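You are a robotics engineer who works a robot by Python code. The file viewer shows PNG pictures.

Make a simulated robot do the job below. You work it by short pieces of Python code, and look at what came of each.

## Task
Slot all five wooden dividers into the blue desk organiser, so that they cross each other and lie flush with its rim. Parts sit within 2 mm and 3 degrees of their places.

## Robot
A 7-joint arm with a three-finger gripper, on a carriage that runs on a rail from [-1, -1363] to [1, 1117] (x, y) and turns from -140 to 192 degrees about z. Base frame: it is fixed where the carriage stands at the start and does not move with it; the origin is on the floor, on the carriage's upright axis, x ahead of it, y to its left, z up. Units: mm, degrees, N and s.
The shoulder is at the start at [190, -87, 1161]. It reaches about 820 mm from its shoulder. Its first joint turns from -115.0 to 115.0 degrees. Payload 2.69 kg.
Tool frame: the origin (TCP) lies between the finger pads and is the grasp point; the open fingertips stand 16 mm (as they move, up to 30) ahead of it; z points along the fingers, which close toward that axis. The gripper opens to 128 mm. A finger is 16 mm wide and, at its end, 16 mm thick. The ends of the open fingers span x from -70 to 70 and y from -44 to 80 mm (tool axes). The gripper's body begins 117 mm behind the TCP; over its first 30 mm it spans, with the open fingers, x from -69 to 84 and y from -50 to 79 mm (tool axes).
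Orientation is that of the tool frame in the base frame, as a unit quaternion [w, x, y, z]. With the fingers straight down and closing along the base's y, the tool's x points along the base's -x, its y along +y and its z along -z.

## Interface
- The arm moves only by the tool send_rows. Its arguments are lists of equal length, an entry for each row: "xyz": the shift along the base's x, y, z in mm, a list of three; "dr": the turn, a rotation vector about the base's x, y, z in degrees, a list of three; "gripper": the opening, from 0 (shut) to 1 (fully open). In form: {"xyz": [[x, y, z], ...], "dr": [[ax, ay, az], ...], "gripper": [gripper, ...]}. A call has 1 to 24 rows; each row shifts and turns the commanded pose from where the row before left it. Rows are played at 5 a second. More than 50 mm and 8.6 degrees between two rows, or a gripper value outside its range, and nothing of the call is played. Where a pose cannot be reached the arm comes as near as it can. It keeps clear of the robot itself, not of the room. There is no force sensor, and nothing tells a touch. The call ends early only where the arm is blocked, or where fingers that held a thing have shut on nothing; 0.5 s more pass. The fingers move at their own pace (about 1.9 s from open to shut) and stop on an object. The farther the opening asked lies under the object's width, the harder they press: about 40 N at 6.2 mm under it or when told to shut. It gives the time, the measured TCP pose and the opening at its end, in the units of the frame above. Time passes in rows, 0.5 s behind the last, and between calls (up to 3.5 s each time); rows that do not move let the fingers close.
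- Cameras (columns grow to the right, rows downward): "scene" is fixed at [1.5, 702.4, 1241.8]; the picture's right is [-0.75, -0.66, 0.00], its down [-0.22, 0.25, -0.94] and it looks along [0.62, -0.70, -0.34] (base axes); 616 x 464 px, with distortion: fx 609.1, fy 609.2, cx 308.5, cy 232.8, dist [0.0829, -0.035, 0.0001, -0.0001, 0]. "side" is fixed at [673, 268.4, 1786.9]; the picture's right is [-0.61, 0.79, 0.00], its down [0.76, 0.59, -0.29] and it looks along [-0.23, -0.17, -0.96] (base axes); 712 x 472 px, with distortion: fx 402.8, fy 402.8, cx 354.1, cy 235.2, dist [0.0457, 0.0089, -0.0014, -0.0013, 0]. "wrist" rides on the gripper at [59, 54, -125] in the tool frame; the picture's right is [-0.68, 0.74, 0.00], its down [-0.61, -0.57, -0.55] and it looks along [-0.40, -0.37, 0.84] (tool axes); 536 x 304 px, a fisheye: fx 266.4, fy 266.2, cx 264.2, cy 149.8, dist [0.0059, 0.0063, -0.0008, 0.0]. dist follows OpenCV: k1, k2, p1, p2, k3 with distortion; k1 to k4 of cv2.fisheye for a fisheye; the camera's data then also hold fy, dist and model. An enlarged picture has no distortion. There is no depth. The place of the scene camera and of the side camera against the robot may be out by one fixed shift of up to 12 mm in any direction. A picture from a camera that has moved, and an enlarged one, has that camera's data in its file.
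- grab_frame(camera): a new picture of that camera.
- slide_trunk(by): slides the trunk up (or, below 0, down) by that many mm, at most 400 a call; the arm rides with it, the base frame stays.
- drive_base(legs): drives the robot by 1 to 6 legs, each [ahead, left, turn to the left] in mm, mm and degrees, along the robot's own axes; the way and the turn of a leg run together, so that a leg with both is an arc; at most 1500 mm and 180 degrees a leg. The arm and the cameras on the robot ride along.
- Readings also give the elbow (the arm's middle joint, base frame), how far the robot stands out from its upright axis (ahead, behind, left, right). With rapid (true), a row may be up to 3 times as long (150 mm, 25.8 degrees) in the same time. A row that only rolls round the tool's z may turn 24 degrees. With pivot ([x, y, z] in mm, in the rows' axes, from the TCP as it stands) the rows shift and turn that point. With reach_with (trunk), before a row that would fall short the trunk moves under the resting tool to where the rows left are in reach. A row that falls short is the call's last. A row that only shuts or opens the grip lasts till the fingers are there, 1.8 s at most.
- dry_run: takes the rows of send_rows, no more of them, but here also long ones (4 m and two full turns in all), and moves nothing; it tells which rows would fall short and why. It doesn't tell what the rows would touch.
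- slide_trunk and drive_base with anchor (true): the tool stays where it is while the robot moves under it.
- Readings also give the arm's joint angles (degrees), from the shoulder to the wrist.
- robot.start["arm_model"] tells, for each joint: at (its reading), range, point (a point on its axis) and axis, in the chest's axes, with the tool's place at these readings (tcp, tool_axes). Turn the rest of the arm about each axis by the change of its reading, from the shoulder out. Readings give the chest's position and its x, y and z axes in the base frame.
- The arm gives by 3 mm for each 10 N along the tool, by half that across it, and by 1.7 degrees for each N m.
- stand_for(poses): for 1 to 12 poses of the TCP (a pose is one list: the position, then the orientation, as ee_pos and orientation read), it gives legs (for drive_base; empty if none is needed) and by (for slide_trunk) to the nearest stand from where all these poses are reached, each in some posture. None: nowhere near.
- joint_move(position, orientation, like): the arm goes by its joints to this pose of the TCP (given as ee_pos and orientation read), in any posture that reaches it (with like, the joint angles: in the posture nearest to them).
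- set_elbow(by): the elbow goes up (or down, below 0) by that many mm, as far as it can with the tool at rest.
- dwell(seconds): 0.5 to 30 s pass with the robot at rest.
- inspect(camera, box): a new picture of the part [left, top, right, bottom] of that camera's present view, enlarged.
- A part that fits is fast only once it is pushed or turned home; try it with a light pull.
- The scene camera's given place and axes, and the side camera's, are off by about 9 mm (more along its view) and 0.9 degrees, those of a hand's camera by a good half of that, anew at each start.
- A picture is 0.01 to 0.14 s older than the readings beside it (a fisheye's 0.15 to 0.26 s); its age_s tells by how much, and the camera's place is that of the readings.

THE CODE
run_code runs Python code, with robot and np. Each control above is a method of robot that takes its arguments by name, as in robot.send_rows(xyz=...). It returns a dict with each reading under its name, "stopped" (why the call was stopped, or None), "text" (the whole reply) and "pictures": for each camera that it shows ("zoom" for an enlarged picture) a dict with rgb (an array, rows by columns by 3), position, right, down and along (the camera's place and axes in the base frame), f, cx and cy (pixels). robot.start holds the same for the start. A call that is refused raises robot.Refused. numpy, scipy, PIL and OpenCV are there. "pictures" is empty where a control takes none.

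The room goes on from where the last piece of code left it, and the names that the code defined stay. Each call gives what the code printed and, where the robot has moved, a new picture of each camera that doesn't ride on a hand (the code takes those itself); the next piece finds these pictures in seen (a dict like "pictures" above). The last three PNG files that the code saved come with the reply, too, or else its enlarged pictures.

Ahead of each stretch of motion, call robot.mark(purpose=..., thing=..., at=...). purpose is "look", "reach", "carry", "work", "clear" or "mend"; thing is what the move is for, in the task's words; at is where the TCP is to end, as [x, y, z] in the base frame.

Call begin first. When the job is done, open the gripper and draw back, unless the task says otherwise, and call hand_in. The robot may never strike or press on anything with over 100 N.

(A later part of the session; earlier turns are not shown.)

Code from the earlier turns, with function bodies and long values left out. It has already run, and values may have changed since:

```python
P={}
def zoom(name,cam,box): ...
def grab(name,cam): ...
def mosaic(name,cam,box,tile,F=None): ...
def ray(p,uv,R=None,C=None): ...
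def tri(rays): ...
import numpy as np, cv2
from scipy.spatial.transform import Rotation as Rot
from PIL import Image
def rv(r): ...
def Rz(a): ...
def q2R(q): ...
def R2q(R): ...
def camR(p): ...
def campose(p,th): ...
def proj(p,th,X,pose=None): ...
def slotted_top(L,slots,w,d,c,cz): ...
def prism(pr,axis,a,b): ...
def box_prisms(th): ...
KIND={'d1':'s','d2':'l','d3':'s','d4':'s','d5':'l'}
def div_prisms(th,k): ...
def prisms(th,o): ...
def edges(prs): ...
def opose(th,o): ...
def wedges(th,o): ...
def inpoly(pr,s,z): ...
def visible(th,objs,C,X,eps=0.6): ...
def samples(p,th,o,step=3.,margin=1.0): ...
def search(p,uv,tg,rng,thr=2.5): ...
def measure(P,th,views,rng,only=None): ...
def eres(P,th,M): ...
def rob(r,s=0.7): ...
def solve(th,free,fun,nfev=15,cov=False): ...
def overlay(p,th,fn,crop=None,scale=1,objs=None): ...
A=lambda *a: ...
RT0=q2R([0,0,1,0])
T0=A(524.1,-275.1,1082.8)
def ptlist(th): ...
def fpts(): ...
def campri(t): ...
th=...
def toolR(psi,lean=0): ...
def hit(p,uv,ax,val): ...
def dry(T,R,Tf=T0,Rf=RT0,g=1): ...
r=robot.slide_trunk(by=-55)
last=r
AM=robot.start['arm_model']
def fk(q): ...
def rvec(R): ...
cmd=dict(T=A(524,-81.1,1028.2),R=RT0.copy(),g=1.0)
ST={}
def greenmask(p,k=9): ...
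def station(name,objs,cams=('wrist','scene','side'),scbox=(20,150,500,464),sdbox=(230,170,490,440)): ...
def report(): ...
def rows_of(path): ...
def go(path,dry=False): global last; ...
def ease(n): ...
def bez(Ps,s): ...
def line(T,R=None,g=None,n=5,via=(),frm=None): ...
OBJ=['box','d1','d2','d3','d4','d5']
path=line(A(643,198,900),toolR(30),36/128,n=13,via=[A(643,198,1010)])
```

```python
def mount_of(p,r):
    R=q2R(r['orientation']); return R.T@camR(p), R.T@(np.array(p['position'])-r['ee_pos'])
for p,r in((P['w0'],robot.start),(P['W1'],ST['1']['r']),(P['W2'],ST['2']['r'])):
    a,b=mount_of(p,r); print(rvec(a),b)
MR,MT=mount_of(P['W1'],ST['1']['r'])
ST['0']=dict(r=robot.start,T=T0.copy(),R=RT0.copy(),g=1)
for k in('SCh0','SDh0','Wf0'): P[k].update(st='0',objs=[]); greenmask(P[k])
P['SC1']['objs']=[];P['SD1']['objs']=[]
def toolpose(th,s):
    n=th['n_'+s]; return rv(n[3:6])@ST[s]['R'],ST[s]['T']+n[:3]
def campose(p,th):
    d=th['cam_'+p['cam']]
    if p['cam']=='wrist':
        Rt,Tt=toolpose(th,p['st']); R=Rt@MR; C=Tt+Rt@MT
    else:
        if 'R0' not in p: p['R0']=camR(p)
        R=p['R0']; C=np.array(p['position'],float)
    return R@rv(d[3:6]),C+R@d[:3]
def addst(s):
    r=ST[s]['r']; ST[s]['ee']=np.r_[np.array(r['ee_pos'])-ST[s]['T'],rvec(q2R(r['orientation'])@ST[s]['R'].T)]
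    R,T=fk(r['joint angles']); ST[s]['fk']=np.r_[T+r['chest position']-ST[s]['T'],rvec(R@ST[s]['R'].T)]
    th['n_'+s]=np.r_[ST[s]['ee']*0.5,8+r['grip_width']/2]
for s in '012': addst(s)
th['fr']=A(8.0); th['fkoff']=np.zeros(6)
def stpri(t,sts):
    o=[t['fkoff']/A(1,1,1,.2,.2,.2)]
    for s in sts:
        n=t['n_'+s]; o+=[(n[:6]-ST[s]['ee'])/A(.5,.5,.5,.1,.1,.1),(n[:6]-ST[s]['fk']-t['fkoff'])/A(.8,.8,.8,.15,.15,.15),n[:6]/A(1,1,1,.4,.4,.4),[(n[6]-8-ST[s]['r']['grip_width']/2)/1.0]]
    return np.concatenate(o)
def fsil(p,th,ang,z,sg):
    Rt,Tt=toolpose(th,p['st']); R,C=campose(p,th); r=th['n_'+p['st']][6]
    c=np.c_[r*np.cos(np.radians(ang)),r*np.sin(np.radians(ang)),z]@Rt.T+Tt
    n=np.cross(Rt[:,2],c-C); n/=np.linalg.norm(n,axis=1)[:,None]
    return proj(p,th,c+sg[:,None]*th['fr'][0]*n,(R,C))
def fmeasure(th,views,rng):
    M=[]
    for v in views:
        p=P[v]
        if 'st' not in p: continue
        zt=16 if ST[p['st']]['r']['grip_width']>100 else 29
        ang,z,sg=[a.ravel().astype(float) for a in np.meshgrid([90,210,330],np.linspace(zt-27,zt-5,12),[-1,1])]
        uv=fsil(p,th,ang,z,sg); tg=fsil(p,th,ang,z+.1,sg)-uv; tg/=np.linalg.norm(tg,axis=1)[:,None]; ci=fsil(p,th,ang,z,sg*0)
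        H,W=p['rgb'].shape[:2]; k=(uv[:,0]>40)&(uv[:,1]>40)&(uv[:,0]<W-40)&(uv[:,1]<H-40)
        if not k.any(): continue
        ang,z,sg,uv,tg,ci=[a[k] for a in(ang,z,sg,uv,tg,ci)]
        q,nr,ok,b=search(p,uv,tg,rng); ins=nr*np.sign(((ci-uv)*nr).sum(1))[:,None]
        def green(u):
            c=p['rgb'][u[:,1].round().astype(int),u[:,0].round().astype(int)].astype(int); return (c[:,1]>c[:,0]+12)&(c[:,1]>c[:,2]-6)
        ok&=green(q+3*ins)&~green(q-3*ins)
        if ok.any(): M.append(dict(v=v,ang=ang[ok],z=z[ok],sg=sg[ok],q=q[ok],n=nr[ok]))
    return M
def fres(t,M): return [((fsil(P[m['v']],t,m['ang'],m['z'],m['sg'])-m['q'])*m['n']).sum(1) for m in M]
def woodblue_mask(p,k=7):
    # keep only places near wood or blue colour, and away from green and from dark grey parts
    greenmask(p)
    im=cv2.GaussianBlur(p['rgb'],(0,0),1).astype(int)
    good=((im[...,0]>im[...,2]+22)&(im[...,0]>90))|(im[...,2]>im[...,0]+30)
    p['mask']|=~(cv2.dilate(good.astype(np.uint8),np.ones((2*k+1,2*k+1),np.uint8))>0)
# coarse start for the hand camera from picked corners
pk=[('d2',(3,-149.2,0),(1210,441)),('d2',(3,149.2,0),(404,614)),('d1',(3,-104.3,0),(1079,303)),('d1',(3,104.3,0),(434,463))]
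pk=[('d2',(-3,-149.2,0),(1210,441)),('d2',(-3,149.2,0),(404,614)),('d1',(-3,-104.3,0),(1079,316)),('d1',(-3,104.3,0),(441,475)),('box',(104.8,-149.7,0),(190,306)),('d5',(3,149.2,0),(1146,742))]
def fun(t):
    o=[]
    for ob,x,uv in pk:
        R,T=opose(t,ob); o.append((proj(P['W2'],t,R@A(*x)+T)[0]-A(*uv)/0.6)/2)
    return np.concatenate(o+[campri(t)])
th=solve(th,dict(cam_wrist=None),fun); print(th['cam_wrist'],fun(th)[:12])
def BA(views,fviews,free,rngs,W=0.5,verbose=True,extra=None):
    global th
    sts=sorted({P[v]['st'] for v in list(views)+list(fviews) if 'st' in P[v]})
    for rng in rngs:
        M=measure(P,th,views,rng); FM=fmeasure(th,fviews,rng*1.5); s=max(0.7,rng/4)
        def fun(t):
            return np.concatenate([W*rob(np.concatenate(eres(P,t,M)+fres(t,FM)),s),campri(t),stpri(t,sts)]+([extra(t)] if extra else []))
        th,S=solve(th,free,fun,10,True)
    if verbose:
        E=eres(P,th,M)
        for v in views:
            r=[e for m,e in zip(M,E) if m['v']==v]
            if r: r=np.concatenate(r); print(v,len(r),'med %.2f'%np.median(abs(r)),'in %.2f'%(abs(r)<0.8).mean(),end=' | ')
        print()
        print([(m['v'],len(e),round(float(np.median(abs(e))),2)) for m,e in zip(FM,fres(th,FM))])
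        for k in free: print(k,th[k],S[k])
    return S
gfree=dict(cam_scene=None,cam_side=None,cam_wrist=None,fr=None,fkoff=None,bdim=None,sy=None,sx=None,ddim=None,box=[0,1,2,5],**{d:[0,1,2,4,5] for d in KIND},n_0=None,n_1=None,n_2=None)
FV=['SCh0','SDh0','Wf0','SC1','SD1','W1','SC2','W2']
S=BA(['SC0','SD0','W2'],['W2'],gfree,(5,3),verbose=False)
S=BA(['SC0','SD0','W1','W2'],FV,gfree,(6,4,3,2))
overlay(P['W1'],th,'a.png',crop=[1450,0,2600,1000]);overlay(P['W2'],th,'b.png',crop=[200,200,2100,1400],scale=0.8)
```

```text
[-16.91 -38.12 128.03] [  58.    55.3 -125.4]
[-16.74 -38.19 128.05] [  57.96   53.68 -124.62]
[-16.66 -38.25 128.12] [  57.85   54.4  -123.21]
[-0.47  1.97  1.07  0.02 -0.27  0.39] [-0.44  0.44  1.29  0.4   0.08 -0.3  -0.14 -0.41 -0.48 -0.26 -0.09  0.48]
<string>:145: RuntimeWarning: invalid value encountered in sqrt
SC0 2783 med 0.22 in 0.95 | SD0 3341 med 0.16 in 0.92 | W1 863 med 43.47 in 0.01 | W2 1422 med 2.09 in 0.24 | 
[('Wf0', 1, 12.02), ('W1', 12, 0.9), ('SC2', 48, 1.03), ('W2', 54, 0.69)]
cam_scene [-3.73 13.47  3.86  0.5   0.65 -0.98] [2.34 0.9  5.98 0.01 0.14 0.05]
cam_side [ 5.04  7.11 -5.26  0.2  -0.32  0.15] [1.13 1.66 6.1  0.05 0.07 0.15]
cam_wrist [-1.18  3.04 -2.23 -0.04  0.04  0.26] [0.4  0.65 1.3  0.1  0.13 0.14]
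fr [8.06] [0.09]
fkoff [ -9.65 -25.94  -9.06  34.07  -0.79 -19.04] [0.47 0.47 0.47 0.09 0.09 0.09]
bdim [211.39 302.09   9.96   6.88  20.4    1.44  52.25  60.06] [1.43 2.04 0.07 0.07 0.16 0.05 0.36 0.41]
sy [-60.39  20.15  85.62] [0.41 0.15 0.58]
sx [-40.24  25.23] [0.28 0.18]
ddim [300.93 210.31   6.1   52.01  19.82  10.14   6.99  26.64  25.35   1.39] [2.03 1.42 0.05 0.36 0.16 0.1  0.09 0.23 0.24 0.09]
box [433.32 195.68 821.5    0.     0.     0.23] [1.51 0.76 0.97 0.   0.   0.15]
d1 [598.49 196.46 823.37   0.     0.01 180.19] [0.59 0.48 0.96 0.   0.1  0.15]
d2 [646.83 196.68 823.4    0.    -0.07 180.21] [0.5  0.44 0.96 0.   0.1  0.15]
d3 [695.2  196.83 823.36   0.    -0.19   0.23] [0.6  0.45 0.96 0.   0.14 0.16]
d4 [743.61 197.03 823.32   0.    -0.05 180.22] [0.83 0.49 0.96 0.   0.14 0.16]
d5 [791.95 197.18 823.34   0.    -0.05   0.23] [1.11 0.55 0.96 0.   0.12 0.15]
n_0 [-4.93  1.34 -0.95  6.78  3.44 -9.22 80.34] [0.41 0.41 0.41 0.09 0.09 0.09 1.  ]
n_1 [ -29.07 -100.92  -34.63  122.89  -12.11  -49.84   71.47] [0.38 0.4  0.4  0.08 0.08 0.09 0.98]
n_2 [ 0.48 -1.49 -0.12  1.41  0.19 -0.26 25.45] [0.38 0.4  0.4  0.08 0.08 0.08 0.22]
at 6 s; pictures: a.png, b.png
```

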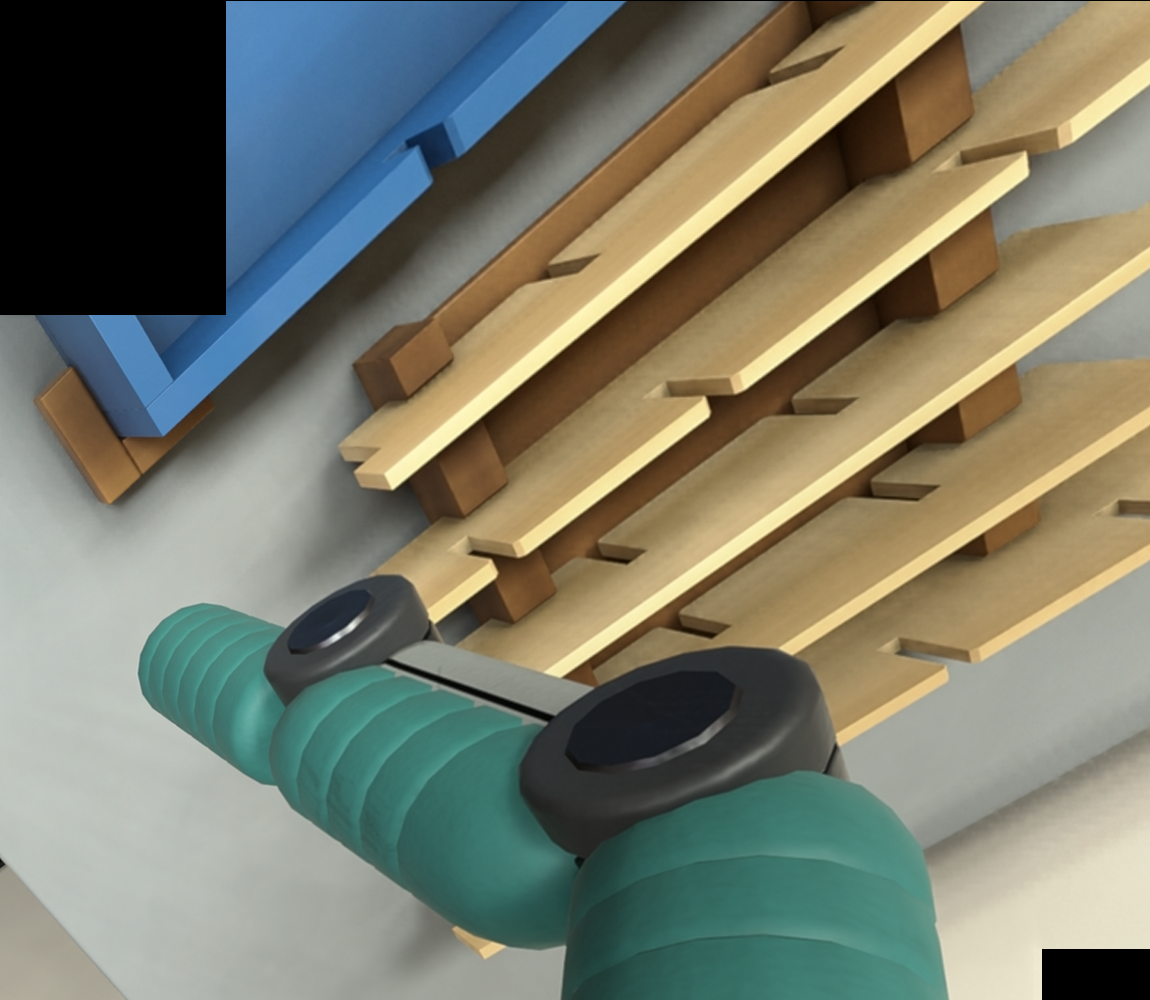

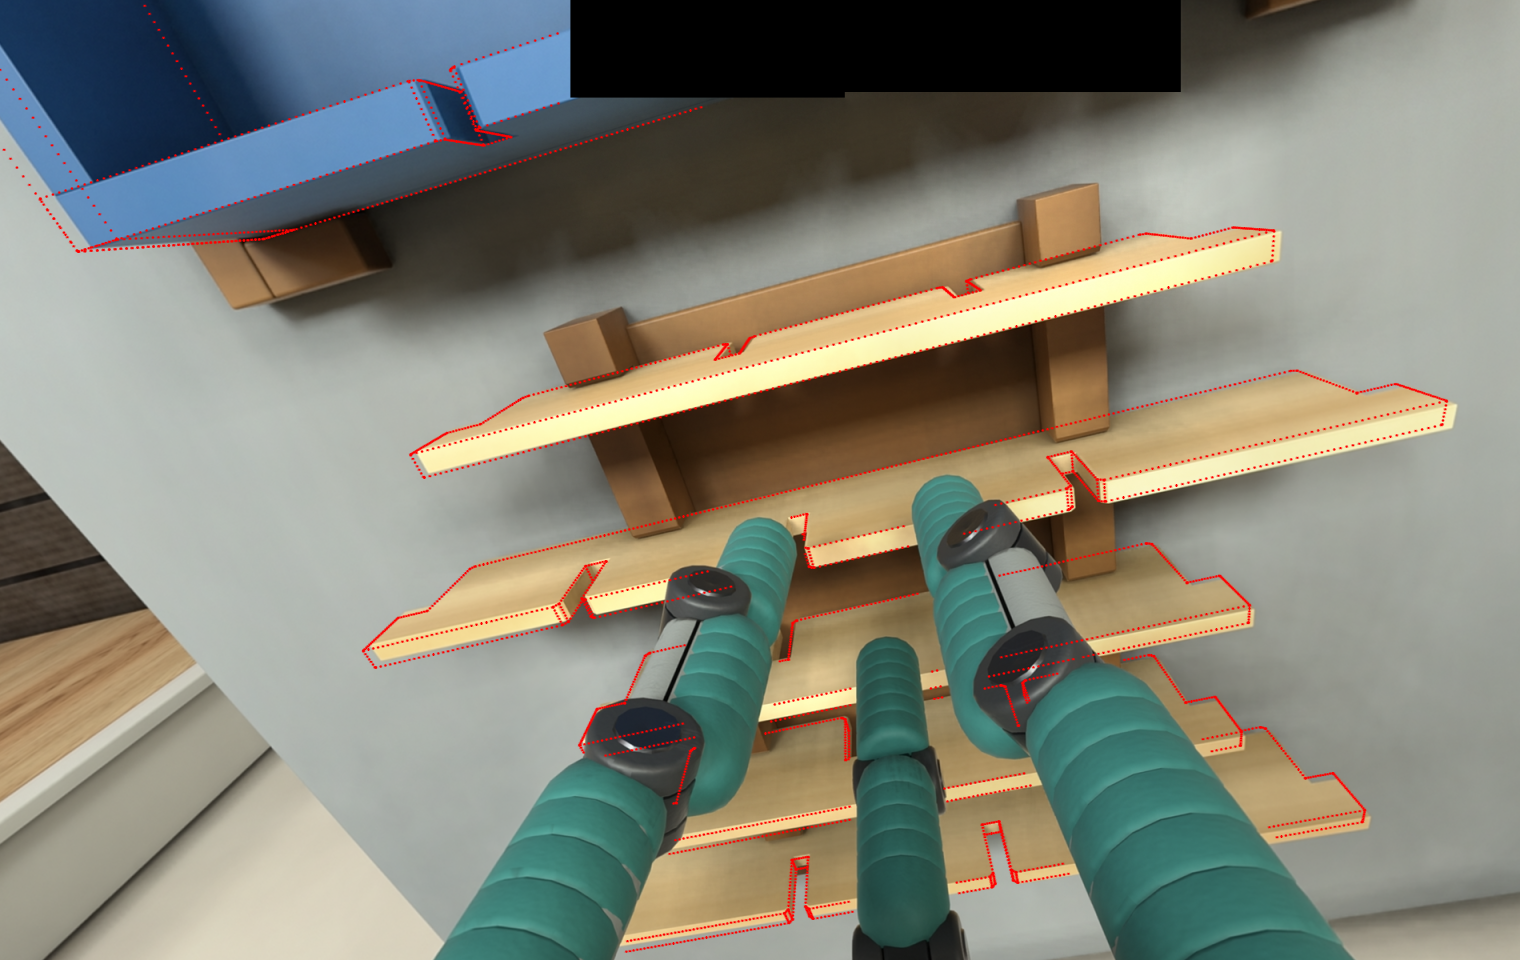

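```python
for s in '012': addst(s)
th['fkoff']=np.zeros(6)
pk=[('W2',o,x,A(*uv)/0.6) for o,x,uv in pk]+[('W1','box',(105,-150,0),A(1450+163,436)),('W1','d1',(-3,104.5,0),A(1450+391,489)),('W1','d5',(3,-65,0),A(1450+947,679)),('W1','d2',(-3,-55,0),A(1450+1028,175))]
def fun(t):
    o=[]
    for v,ob,x,uv in pk:
        R,T=opose(t,ob); o.append((proj(P[v],t,R@A(*x)+T)[0]-uv)/1.5)
    return np.concatenate(o+[campri(t),stpri(t,'012')])
th=solve(th,dict(cam_wrist=None,n_1=None,n_2=None),fun); print(th['cam_wrist'],fun(th)[:20])
S=BA(['SC0','SD0','W1','W2'],FV,gfree,(8,6,4,3,2))
overlay(P['W1'],th,'a.png',crop=[1450,0,2600,1000]);overlay(P['W2'],th,'b.png',crop=[200,200,2100,1400],scale=0.8)
```

```text
[-3.31 29.29  5.81  6.77 -2.33  2.96] [ -5.82 -13.44  -2.33  12.28 -11.41 -11.9    2.45   0.32  11.67  -0.47  22.29  10.85  13.99  15.45  23.48  -5.72 -71.98  72.22   7.21 -50.63]
SC0 2958 med 0.23 in 0.94 | SD0 3552 med 0.17 in 0.91 | W1 654 med 1.28 in 0.31 | W2 419 med 1.37 in 0.32 | 
[('SCh0', 40, 0.83), ('SDh0', 59, 0.49), ('Wf0', 8, 0.62), ('SC1', 41, 0.61), ('SD1', 13, 0.22), ('W1', 16, 0.75), ('SC2', 1, 3.18), ('W2', 10, 0.43)]
cam_scene [-6.5  15.63 20.62  0.5   0.84 -0.9 ] [1.03 3.15 1.66 0.01 0.06 0.02]
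cam_side [ 2.22  8.43 12.02  0.18 -0.29  0.35] [0.96 1.37 3.33 0.05 0.06 0.06]
cam_wrist [ 2.11 12.72  7.11  2.98 -2.39  2.01] [0.41 1.81 2.81 0.09 0.09 0.08]
fr [7.85] [0.06]
fkoff [ 0.6  -0.24  0.19  0.01  0.01 -0.03] [0.47 0.47 0.47 0.09 0.09 0.09]
bdim [207.92 297.03   9.81   6.77  20.03   1.41  51.36  59.02] [0.28 0.4  0.04 0.06 0.09 0.05 0.1  0.12]
sy [-59.41  19.82  84.2 ] [0.09 0.06 0.12]
sx [-39.58  24.83] [0.07 0.06]
ddim [295.92 206.88   5.97  51.08  19.49   9.97   6.88  26.17  24.97   1.3 ] [0.41 0.3  0.04 0.12 0.1  0.07 0.06 0.14 0.17 0.08]
box [436.52 193.29 820.68   0.     0.     0.03] [0.43 0.49 3.36 0.   0.   0.06]
d1 [598.84 193.43 822.64   0.    -0.27 180.03] [0.4  0.49 3.36 0.   0.11 0.07]
d2 [646.35 193.55 822.67   0.    -0.11 180.03] [0.41 0.5  3.36 0.   0.1  0.07]
d3 [693.97 193.45 822.64   0.    -0.28   0.06] [0.44 0.52 3.36 0.   0.14 0.07]
d4 [741.58 193.51 822.61   0.    -0.11 180.05] [0.47 0.54 3.36 0.   0.13 0.07]
d5 [789.13 193.5  822.62   0.    -0.06   0.03] [0.51 0.56 3.36 0.   0.11 0.07]
n_0 [ 0.58  0.52  0.09  0.01  0.   -0.03 71.7 ] [0.35 0.36 0.41 0.09 0.09 0.07 0.14]
n_1 [-0.09 -1.17  0.38  0.05 -0.04 -0.58 71.32] [0.28 0.3  0.37 0.08 0.08 0.07 0.15]
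n_2 [ 0.3  -0.44 -0.48  0.13  0.35  0.19 25.91] [0.36 0.38 0.37 0.08 0.08 0.07 0.22]
at 6 s; pictures: a.png, b.png
```

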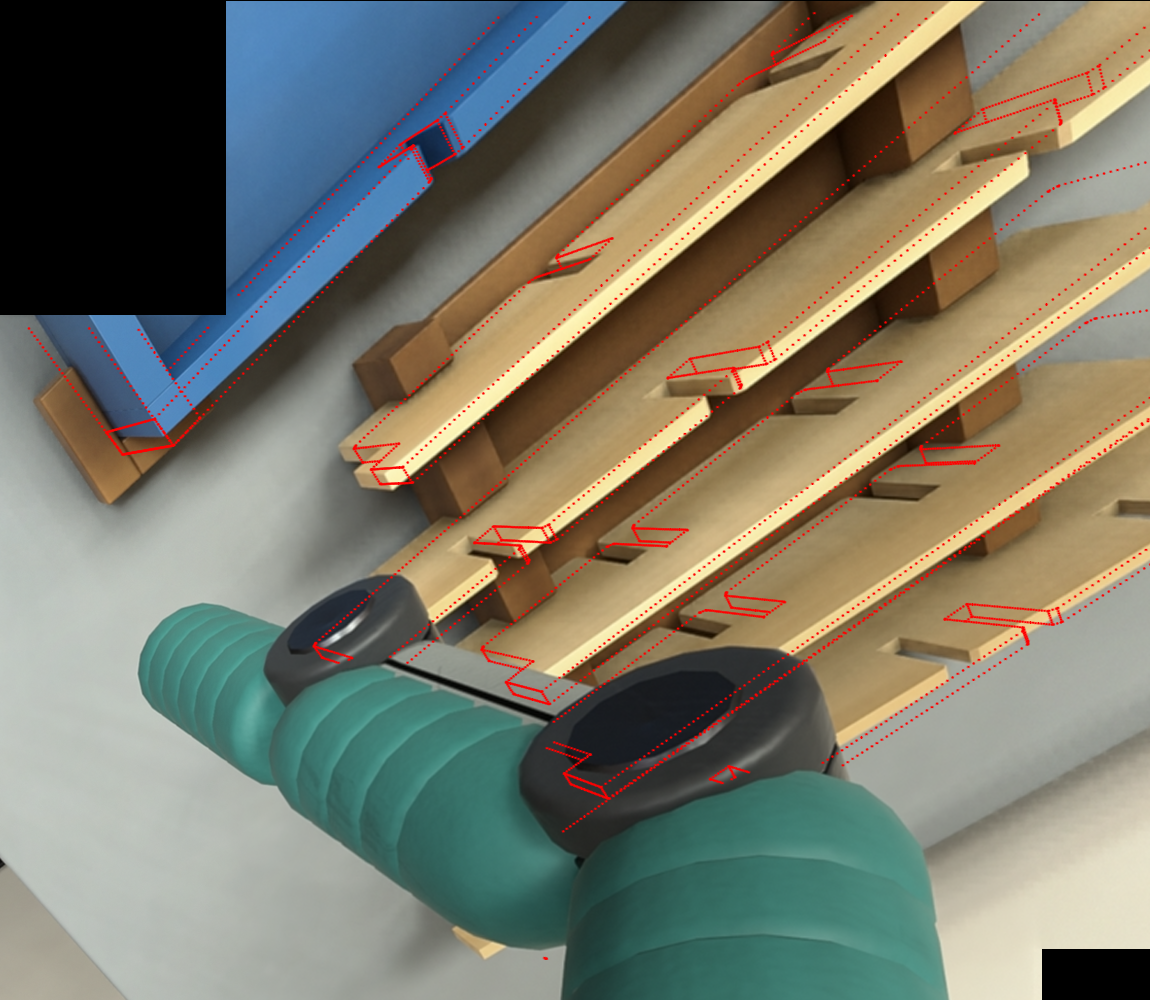

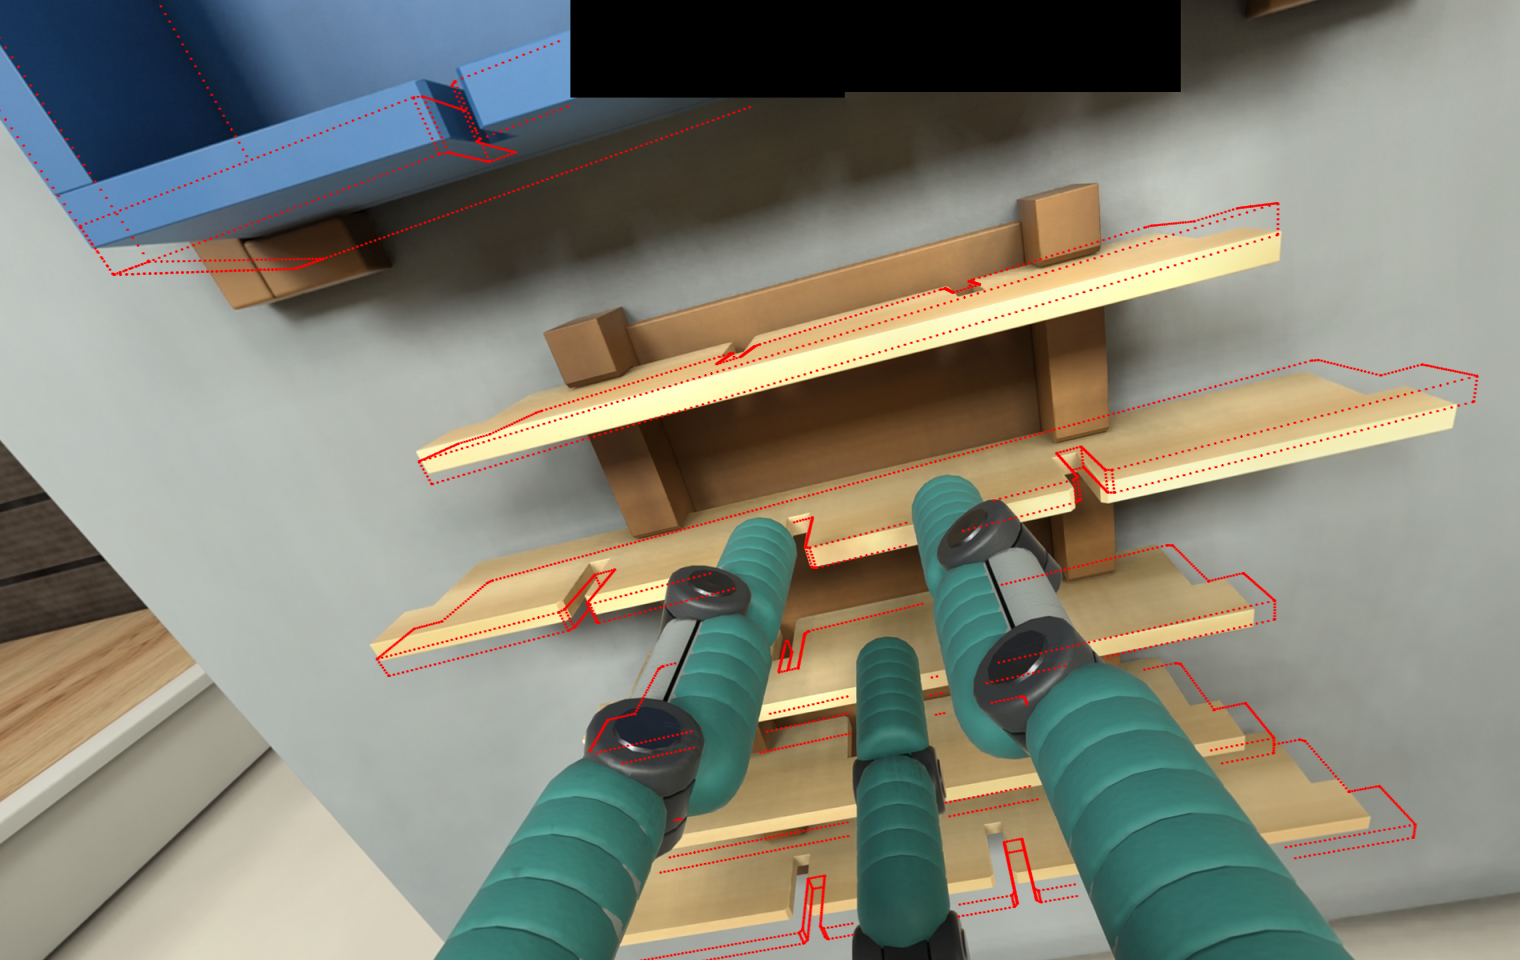

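```python
th.update(cam_scene=A(-6.97,16.22,12.25,0.5,0.83,-0.92),cam_side=A(4.38,8.76,4.86,0.19,-0.29,0.33),cam_wrist=np.zeros(6),fkoff=np.zeros(6),fr=A(8.),
 bdim=A(209.54,299.42,9.88,6.81,20.16,1.42,51.78,59.48),sy=A(-59.88,19.98,84.89),sx=A(-39.9,25.02),ddim=A(298.32,208.51,6.05,51.51,19.66,10.04,6.94,26.37,25.12,1.36),
 box=A(434.94,195.77,819.78,0,0,.05),d1=A(598.62,196,821.68,0,0,180.06),d2=A(646.54,196,821.68,0,0,180.06),d3=A(694.48,196,821.68,0,0,.06),d4=A(742.49,196,821.68,0,0,180.06),d5=A(790.42,196,821.68,0,0,.06))
for s in '012': addst(s)
pk[8]=('W1','d5',(3,15,0),A(1450+947,679))
th=solve(th,dict(cam_wrist=None,n_1=None,n_2=None),fun); print(th['cam_wrist'],fun(th)[:20])
S=BA(['SC0','SD0','W1','W2'],FV,gfree,(8,6,4,3,2))
overlay(P['W1'],th,'a.png',crop=[1450,0,2600,1000],scale=0.8);overlay(P['W2'],th,'b.png',crop=[200,200,2100,1400],scale=0.7)
```

```text
[-1.3   2.29  0.77 -0.14 -0.03  0.45] [-1.06  0.01  1.85  0.98  0.46 -0.63  0.32 -0.47 -1.02 -0.46 -0.38 -0.37 -0.87  1.09  0.36  0.48  0.41  1.16  0.23 -0.62]
SC0 2776 med 0.22 in 0.95 | SD0 3331 med 0.14 in 0.92 | W1 1266 med 0.19 in 0.92 | W2 1462 med 0.15 in 0.89 | 
[('SCh0', 50, 0.59), ('SDh0', 68, 0.44), ('Wf0', 70, 0.53), ('SC1', 58, 0.61), ('SD1', 36, 0.27), ('W1', 70, 0.5), ('SC2', 50, 1.05), ('W2', 58, 0.33)]
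cam_scene [-8.92 12.68 10.83  0.5   0.9  -0.9 ] [0.85 3.13 1.54 0.01 0.05 0.02]
cam_side [ 3.99  8.9   1.04  0.21 -0.25  0.4 ] [0.84 1.28 3.29 0.05 0.05 0.05]
cam_wrist [-0.85  4.32 -2.22 -0.11 -0.01  0.55] [0.19 1.82 2.77 0.07 0.06 0.05]
fr [7.93] [0.03]
fkoff [ 0.6  -0.25  0.18 -0.   -0.08  0.02] [0.47 0.47 0.47 0.09 0.09 0.09]
bdim [209.54 299.43   9.9    6.82  20.19   1.43  51.78  59.5 ] [0.25 0.35 0.03 0.05 0.09 0.04 0.09 0.11]
sy [-59.91  19.98  84.89] [0.08 0.05 0.11]
sx [-39.89  25.01] [0.07 0.06]
ddim [298.34 208.53   6.04  51.57  19.64  10.04   6.89  26.41  25.11   1.39] [0.37 0.26 0.03 0.1  0.08 0.06 0.06 0.11 0.15 0.06]
box [435.63 196.61 823.51   0.     0.    -0.03] [0.36 0.39 3.33 0.   0.   0.05]
d1 [599.36 196.56 825.36   0.    -0.06 179.97] [0.33 0.38 3.33 0.   0.07 0.05]
d2 [647.27 196.55 825.39   0.    -0.11 179.98] [0.35 0.38 3.33 0.   0.07 0.05]
d3 [695.22 196.47 825.34   0.    -0.16  -0.02] [0.37 0.39 3.33 0.   0.1  0.06]
d4 [743.19 196.5  825.33   0.    -0.08 179.98] [0.4  0.4  3.34 0.   0.11 0.06]
d5 [791.1  196.45 825.35   0.    -0.07  -0.02] [0.44 0.42 3.34 0.   0.11 0.05]
n_0 [ 0.13  0.17  0.09  0.   -0.02 -0.03 72.18] [0.32 0.36 0.41 0.09 0.09 0.07 0.11]
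n_1 [ 0.3  -0.43  0.36  0.02 -0.23 -0.08 72.16] [0.26 0.28 0.34 0.07 0.06 0.05 0.11]
n_2 [ 0.36 -0.87 -0.49  0.1   0.24 -0.15 25.03] [0.34 0.37 0.34 0.06 0.06 0.05 0.08]
at 6 s; pictures: a.png, b.png
```

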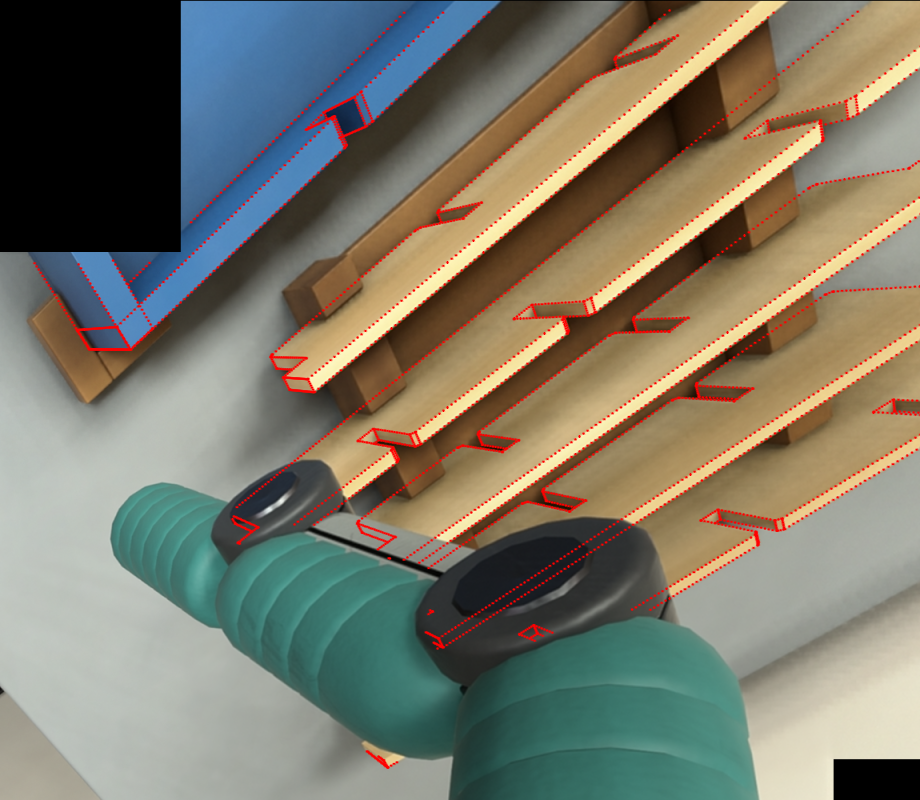

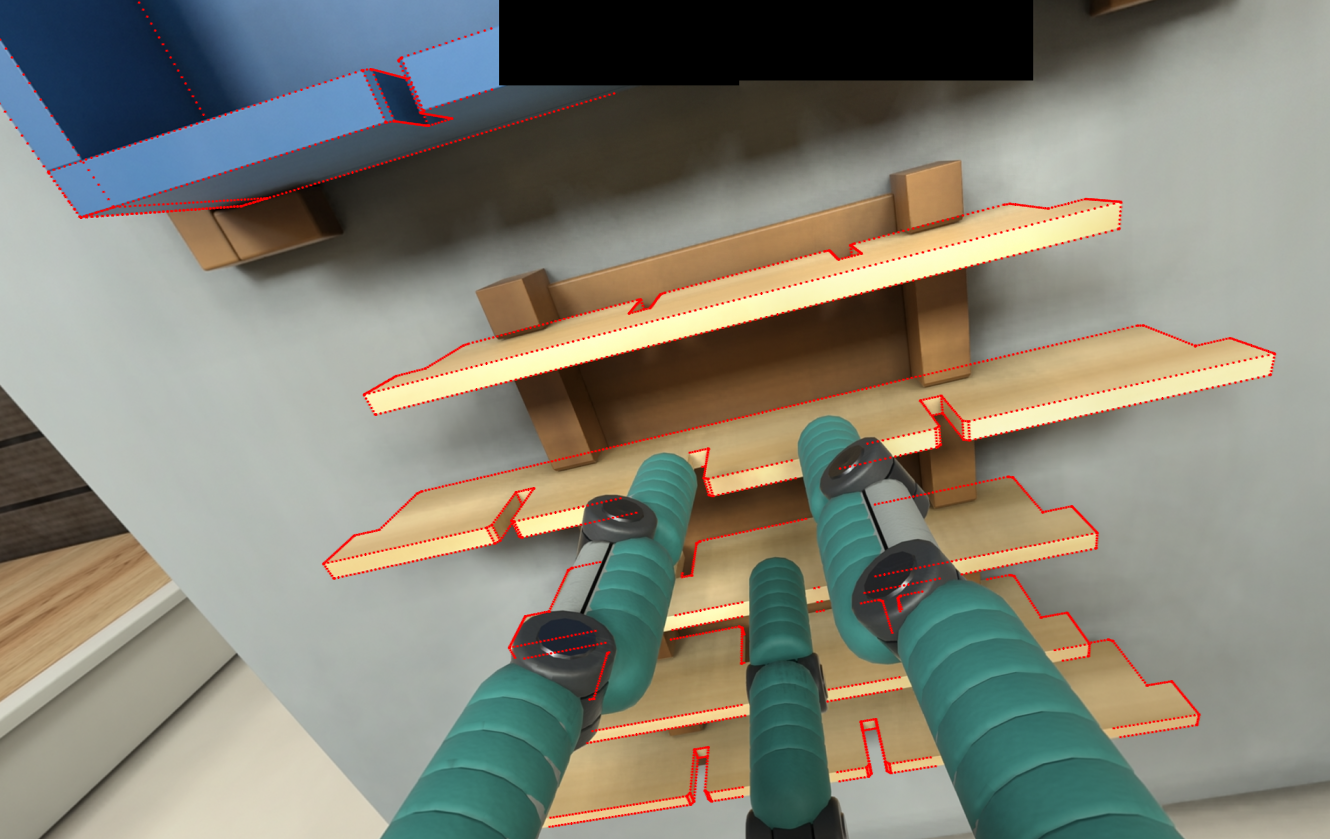

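```python
def tipres(t):
    R,T=toolpose(t,'0'); o=[]
    for ang,uv in((90,(169,740.5)),(-30,(564,726))):
        c=R@A(72*np.cos(np.radians(ang)),72*np.sin(np.radians(ang)),16)+T
        Rc,C=campose(P['SCh0'],t); h=C-c; h[2]=0; c=c+6.3*h/np.linalg.norm(h)
        o.append((proj(P['SCh0'],t,c)[0]-uv)[1]/1.0)
    return np.array(o)
S=BA(['SC0','SD0','W1','W2'],FV,gfree,(3,2),extra=tipres)
R,T=toolpose(th,'2')
for zt in(26,28,30,32):
    o=[]
    for ang in(90,-30):
        c=R@A(25*np.cos(np.radians(ang)),25*np.sin(np.radians(ang)),zt)+T
        Rc,C=campose(P['SC2'],th); h=C-c; h[2]=0; c=c+6.5*h/np.linalg.norm(h); o.append(proj(P['SC2'],th,c)[0]-(500,0))
    print(zt,o,'seen (567,949) (712,890)')
```

```text
SC0 2775 med 0.21 in 0.95 | SD0 3332 med 0.14 in 0.92 | W1 1266 med 0.19 in 0.92 | W2 1463 med 0.16 in 0.89 | 
[('SCh0', 45, 0.48), ('SDh0', 64, 0.44), ('Wf0', 68, 0.41), ('SC1', 53, 0.65), ('SD1', 31, 0.29), ('W1', 68, 0.44), ('SC2', 45, 1.07), ('W2', 54, 0.22)]
cam_scene [-8.88 15.95 11.97  0.5   0.9  -0.9 ] [0.85 0.52 1.08 0.01 0.05 0.02]
cam_side [ 3.99  9.84  4.32  0.2  -0.25  0.4 ] [0.85 0.89 1.   0.05 0.05 0.05]
cam_wrist [-0.86  2.46  0.66 -0.11 -0.01  0.54] [0.19 0.35 0.45 0.07 0.06 0.05]
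fr [7.93] [0.03]
fkoff [ 0.6  -0.25  0.18 -0.   -0.08  0.02] [0.47 0.47 0.47 0.09 0.09 0.09]
bdim [209.55 299.45   9.9    6.81  20.17   1.43  51.78  59.5 ] [0.25 0.35 0.03 0.05 0.09 0.04 0.09 0.11]
sy [-59.91  19.98  84.9 ] [0.08 0.05 0.11]
sx [-39.9  25. ] [0.07 0.06]
ddim [298.36 208.54   6.04  51.58  19.65  10.04   6.89  26.42  25.11   1.39] [0.37 0.26 0.03 0.1  0.09 0.06 0.06 0.11 0.15 0.06]
box [435.62 196.6  820.04   0.     0.    -0.03] [0.36 0.4  0.54 0.   0.   0.05]
d1 [599.35 196.55 821.89   0.    -0.06 179.97] [0.34 0.38 0.55 0.   0.07 0.05]
d2 [647.27 196.54 821.92   0.    -0.1  179.98] [0.35 0.38 0.55 0.   0.07 0.05]
d3 [695.23 196.47 821.87   0.    -0.16  -0.02] [0.37 0.39 0.55 0.   0.1  0.06]
d4 [743.2  196.49 821.86   0.    -0.07 179.98] [0.4  0.4  0.56 0.   0.11 0.06]
d5 [791.11 196.45 821.87   0.    -0.07  -0.02] [0.44 0.42 0.56 0.   0.11 0.05]
n_0 [ 0.14  0.17  0.13  0.01 -0.02 -0.02 72.25] [0.32 0.36 0.4  0.08 0.08 0.07 0.11]
n_1 [ 0.29 -0.43  0.35  0.01 -0.23 -0.09 72.21] [0.26 0.28 0.34 0.07 0.06 0.05 0.11]
n_2 [ 0.36 -0.86 -0.51  0.1   0.24 -0.15 25.09] [0.34 0.37 0.34 0.06 0.06 0.05 0.09]
26 [array([568.6 , 935.68]), array([714.5 , 877.02])] seen (567,949) (712,890)
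28 [array([568.97, 943.78]), array([714.75, 884.88])] seen (567,949) (712,890)
30 [array([569.35, 951.87]), array([715.01, 892.72])] seen (567,949) (712,890)
32 [array([569.72, 959.95]), array([715.26, 900.56])] seen (567,949) (712,890)
at 6 s; pictures: none, as the robot has not moved
```

```python
thG={k:v.copy() for k,v in th.items()}
robot.mark(purpose='reach',thing='first long wooden divider',at=[643,198.8,826.5])
path=line(A(643,198.8,826.5),n=6)
path+=[(path[-1][0],path[-1][1],path[-1][2]),(path[-1][0],path[-1][1],0.0)]
go(path)
station('3',OBJ); addst('3')
def track(s,o,views=None,rngs=(8,5,3,2),dof=None,verbose=True):
    views=views or [v for v in('W'+s,'SC'+s,'SD'+s) if v in P]
    fr={'n_'+s:None}
    for k in ([o] if isinstance(o,str) else o): fr[k]=dof
    return BA(views,[v for v in views if v[:2]!='SD'],fr,rngs,verbose=verbose)
def inhand(s,o):
    Rt,Tt=toolpose(th,s); R,T=opose(th,o); G=Rt@RT0.T@Rz(-30)@np.eye(3) if False else Rt@toolR(30).T
    return G.T@(T-Tt),rvec(G.T@R@Rz(0 if (G.T@R)[0,0]>0 else 180))
th['d2_3']=th['d2'].copy()
for v in('W3','SC3','SD3'): P[v]['objs']=['box','d1','d2_3','d3','d4','d5']
track('3','d2_3'); print(inhand('3','d2_3'))
overlay(P['W3'],th,'a.png',crop=[200,300,2400,1400],scale=0.7); overlay(P['SC3'],th,'b.png',crop=[500,600,1700,1450])
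```

```text
stopped None t 8.9 grip 11.4 q [10.7, -15.2, 54.6, 85.6, -11.9, 46.3, -37.9] chest [-0.2, 194.1, 1126.0]
 cmd [643.  198.8 826.5] ee-cmd [0.3 0.8 0.3] [0.19 0.17 0.27] fk-cmd [0.29 0.52 0.57] [0.11 0.02 0.2 ]
W3 1253 med 0.22 in 0.89 | SC3 2554 med 0.24 in 0.92 | SD3 2614 med 0.17 in 0.89 | 
[('W3', 38, 0.55), ('SC3', 47, 0.47)]
n_3 [ 0.35  0.01  0.54  0.16  0.08  0.21 14.07] [0.02 0.03 0.03 0.02 0.02 0.01 0.08]
d2_3 [646.95 196.48 822.03  -0.     0.2  179.98] [0.04 0.05 0.05 0.02 0.07 0.02]
(array([ 3.6 , -2.35, -5.  ]), array([-0.16,  0.13, -0.23]))
at 9 s; pictures: scene, side, a.png, b.png
```

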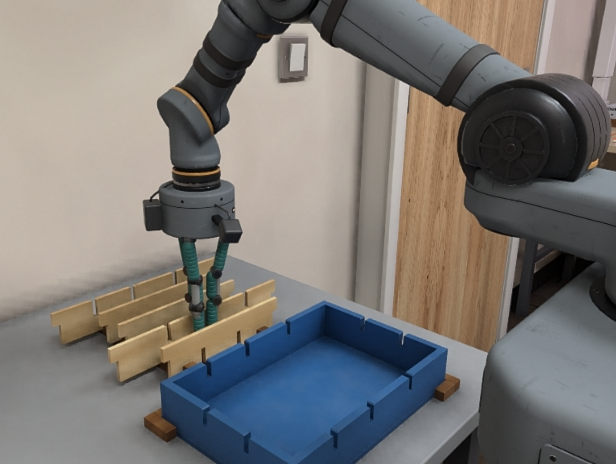

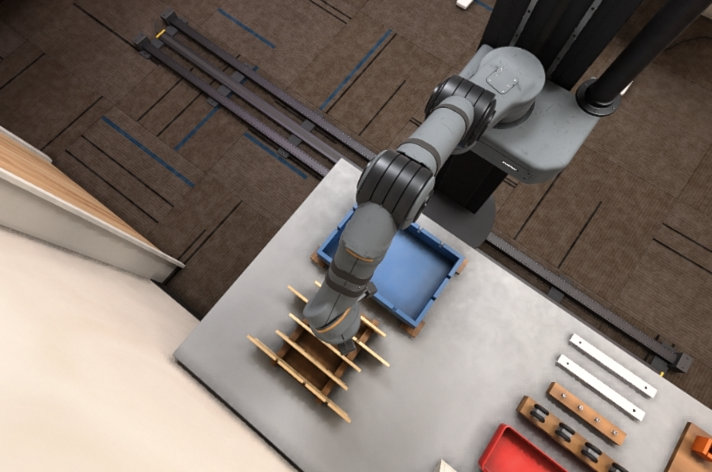

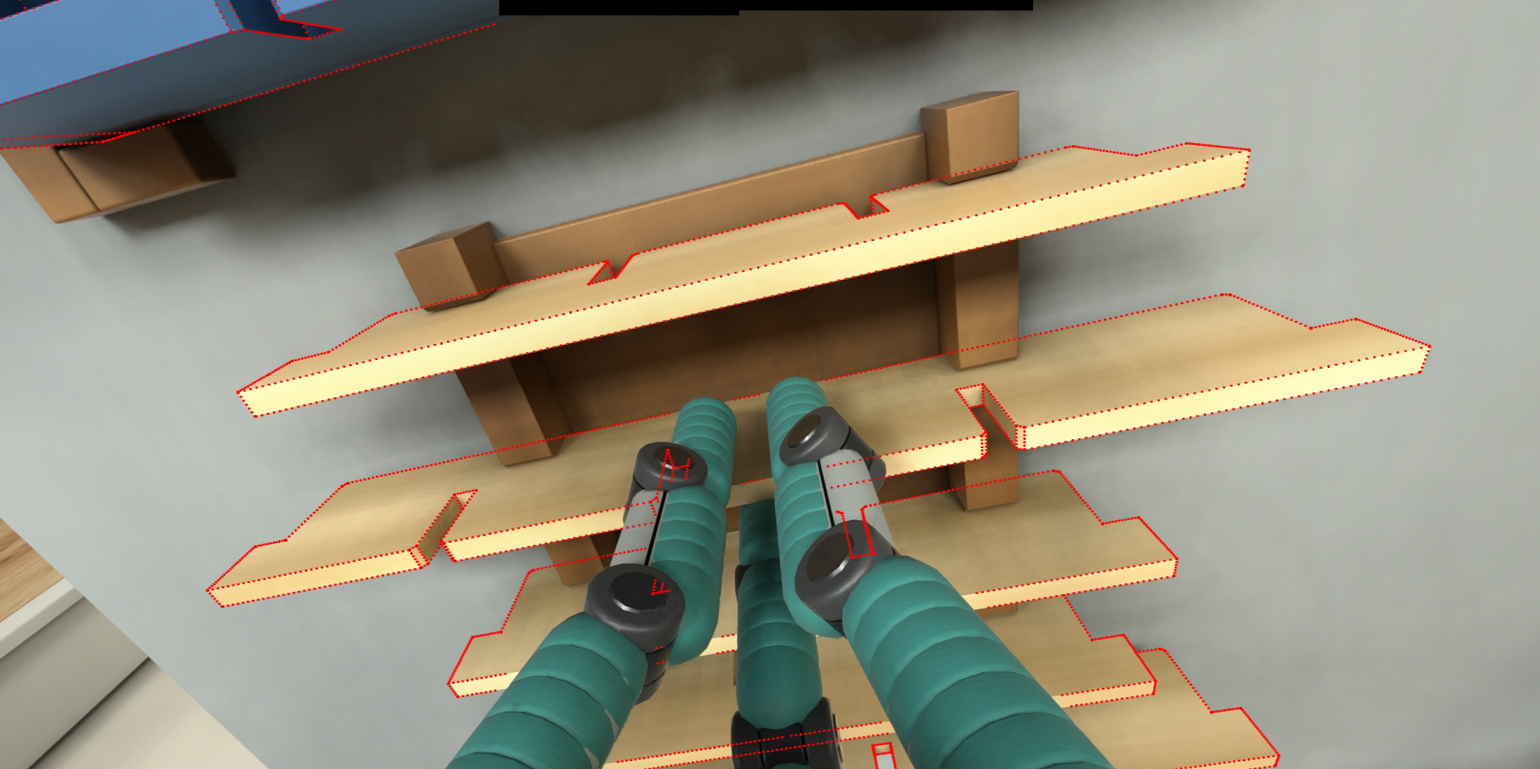

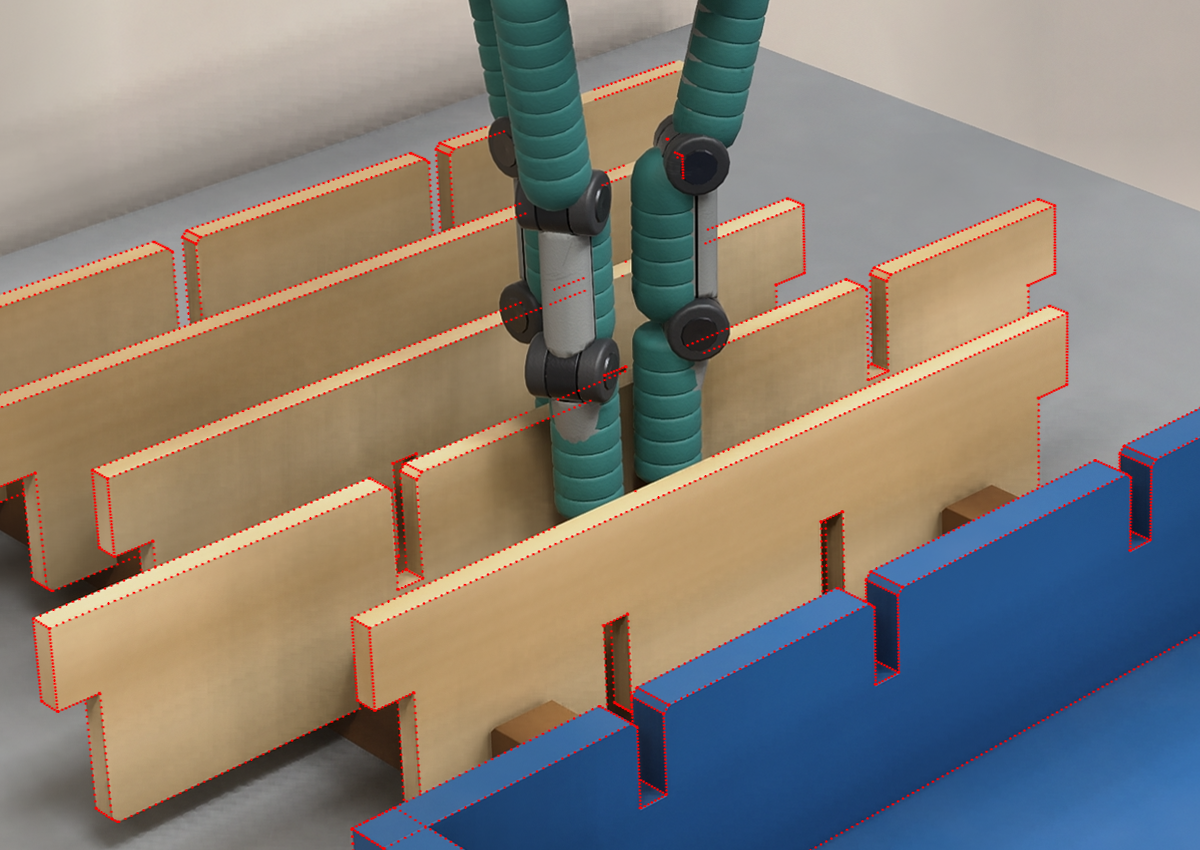

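```python
def target(kind,i,dz=0):
    R,T=opose(th,'box')
    if kind=='l': return R,T+R@A(th['sx'][i],0,dz)
    return R@Rz(-90),T+R@A(0,th['sy'][i],dz)
def tool_for(s,o,Rg,Tg,use_cmd=False):
    Rt,Tt=(ST[s]['R'],ST[s]['T']) if use_cmd else toolpose(th,s); R,T=opose(th,o); D=Rg@R.T
    return Tg+D@(Tt-T),D@Rt
def trap(n,k):
    v=np.minimum(1,np.minimum(np.arange(1,n+1),np.arange(n,0,-1))/(k+1)); return np.cumsum(v)/v.sum()
Th,Rh=tool_for('3','d2_3',*target('l',0,60)); print(Th,rvec(Rh@toolR(-150).T))
robot.mark(purpose='carry',thing='first long wooden divider',at=[float(v) for v in Th-A(0,0,60)])
lift=line(cmd['T']+A(0,0,70),n=7)
Tl=lift[-1][0]
carry=[(bez([Tl,Tl+A(-60,0,14),Th+A(40,0,26),Th],e),toolR(30-180*s),0.0) for s,e in zip(trap(24,2),ease(24))]
go(lift+carry,dry=True)
```

```text
[399.35 194.29 885.03] [-0.16  0.13  0.2 ]
31 rows; max 19.0 8.2
every row is in reach
at 9 s; pictures: scene, side
```

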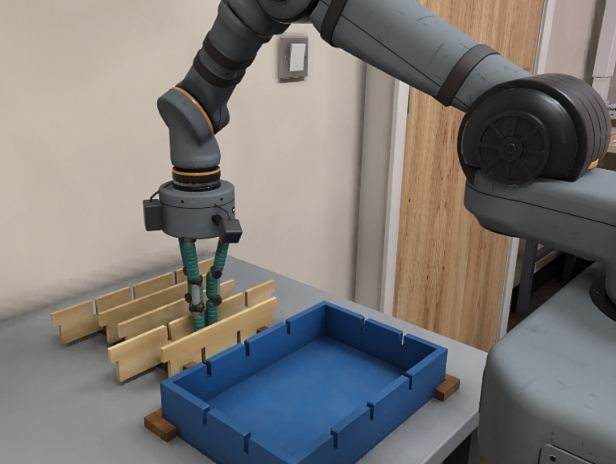

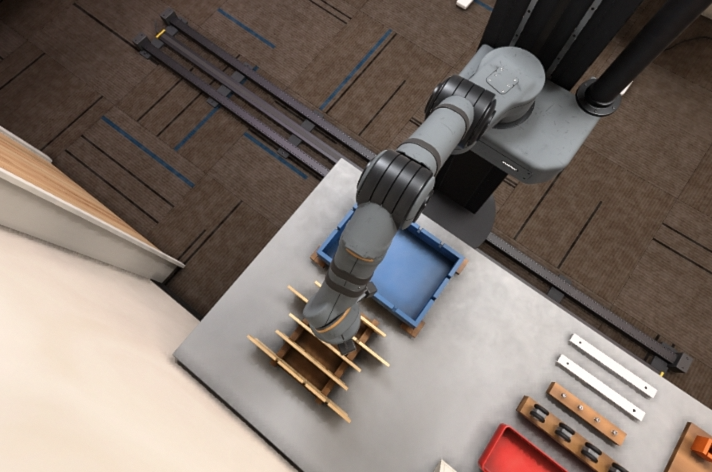

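```python
go(lift)
assert not last['stopped'] and last['grip_width']>9
go(carry)
def setpose(o,R,T):
    yaw=np.degrees(np.arctan2(R[1,0]-R[0,1],R[0,0]+R[1,1])); w=rvec(R@Rz(-yaw)); th[o]=np.r_[T,w[0],w[1],yaw]
def carried(s0,o0,s1,o1):
    R0_,T0_=toolpose(th,s0); R1,T1=toolpose(th,s1); R,T=opose(th,o0); D=R1@R0_.T; setpose(o1,D@R,T1+D@(T-T0_))
def err(o,kind,i):
    R,T=opose(th,o); Rg,Tg=target(kind,i); L=145 if kind=='l' else 100
    print(o,'top centre',T-Tg,'rot',rvec(R@Rg.T)); 
    for nm,x in(('ear+',A(0,L,-20)),('ear-',A(0,-L,-20)),('bottom',A(0,0,-51.6))): print('   ',nm,R@x+T-Rg@x-Tg)
station('4',['box','d1','d2_4','d3','d4','d5']); addst('4'); carried('3','d2_3','4','d2_4')
track('4','d2_4'); print(inhand('4','d2_4')); err('d2_4','l',0)
overlay(P['W4'],th,'a.png',crop=[200,100,2400,1500],scale=0.7); overlay(P['SC4'],th,'b.png',crop=[800,600,2700,1920],scale=0.7)
```

```text
stopped None t 10.8 grip 11.1 q [10.5, -14.8, 45.8, 84.6, -15.3, 58.1, -41.5] chest [-0.2, 194.0, 1126.0]
 cmd [643.  198.8 896.5] ee-cmd [1.3 0.4 0.4] [0.19 0.17 0.27] fk-cmd [-0.08 -0.28  0.15] [0.16 0.15 0.13]
stopped None t 16.3 grip 11.1 q [-43.7, 69.1, 22.9, 138.9, -6.1, 21.1, 120.0] chest [-0.4, 193.2, 1125.6]
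 cmd [399.35 194.29 885.03] ee-cmd [-0.75 -0.49  1.17] [-0.11 -0.03  0.13] fk-cmd [-1.   -1.04  0.99] [-0.2   0.15  0.02]
W4 1215 med 0.36 in 0.79 | SC4 2716 med 0.25 in 0.93 | SD4 3117 med 0.19 in 0.88 | 
[('W4', 37, 0.56), ('SC4', 27, 0.76)]
n_4 [-0.02 -0.8   0.84 -0.17  0.19  0.33 13.7 ] [0.04 0.06 0.04 0.02 0.03 0.01 0.08]
d2_4 [395.71 195.83 880.95   0.13  -0.19   0.08] [0.03 0.05 0.03 0.02 0.06 0.01]
(array([ 3.59, -2.38, -4.92]), array([-0.3 ,  0.37, -0.25]))
d2_4 top centre [-0.02 -0.78 60.92] rot [ 0.13 -0.19  0.1 ]
    ear+ [-0.22 -0.74 61.24]
    ear- [ 0.31 -0.74 60.6 ]
    bottom [ 0.15 -0.67 60.92]
at 16 s; pictures: scene, side, a.png, b.png
```

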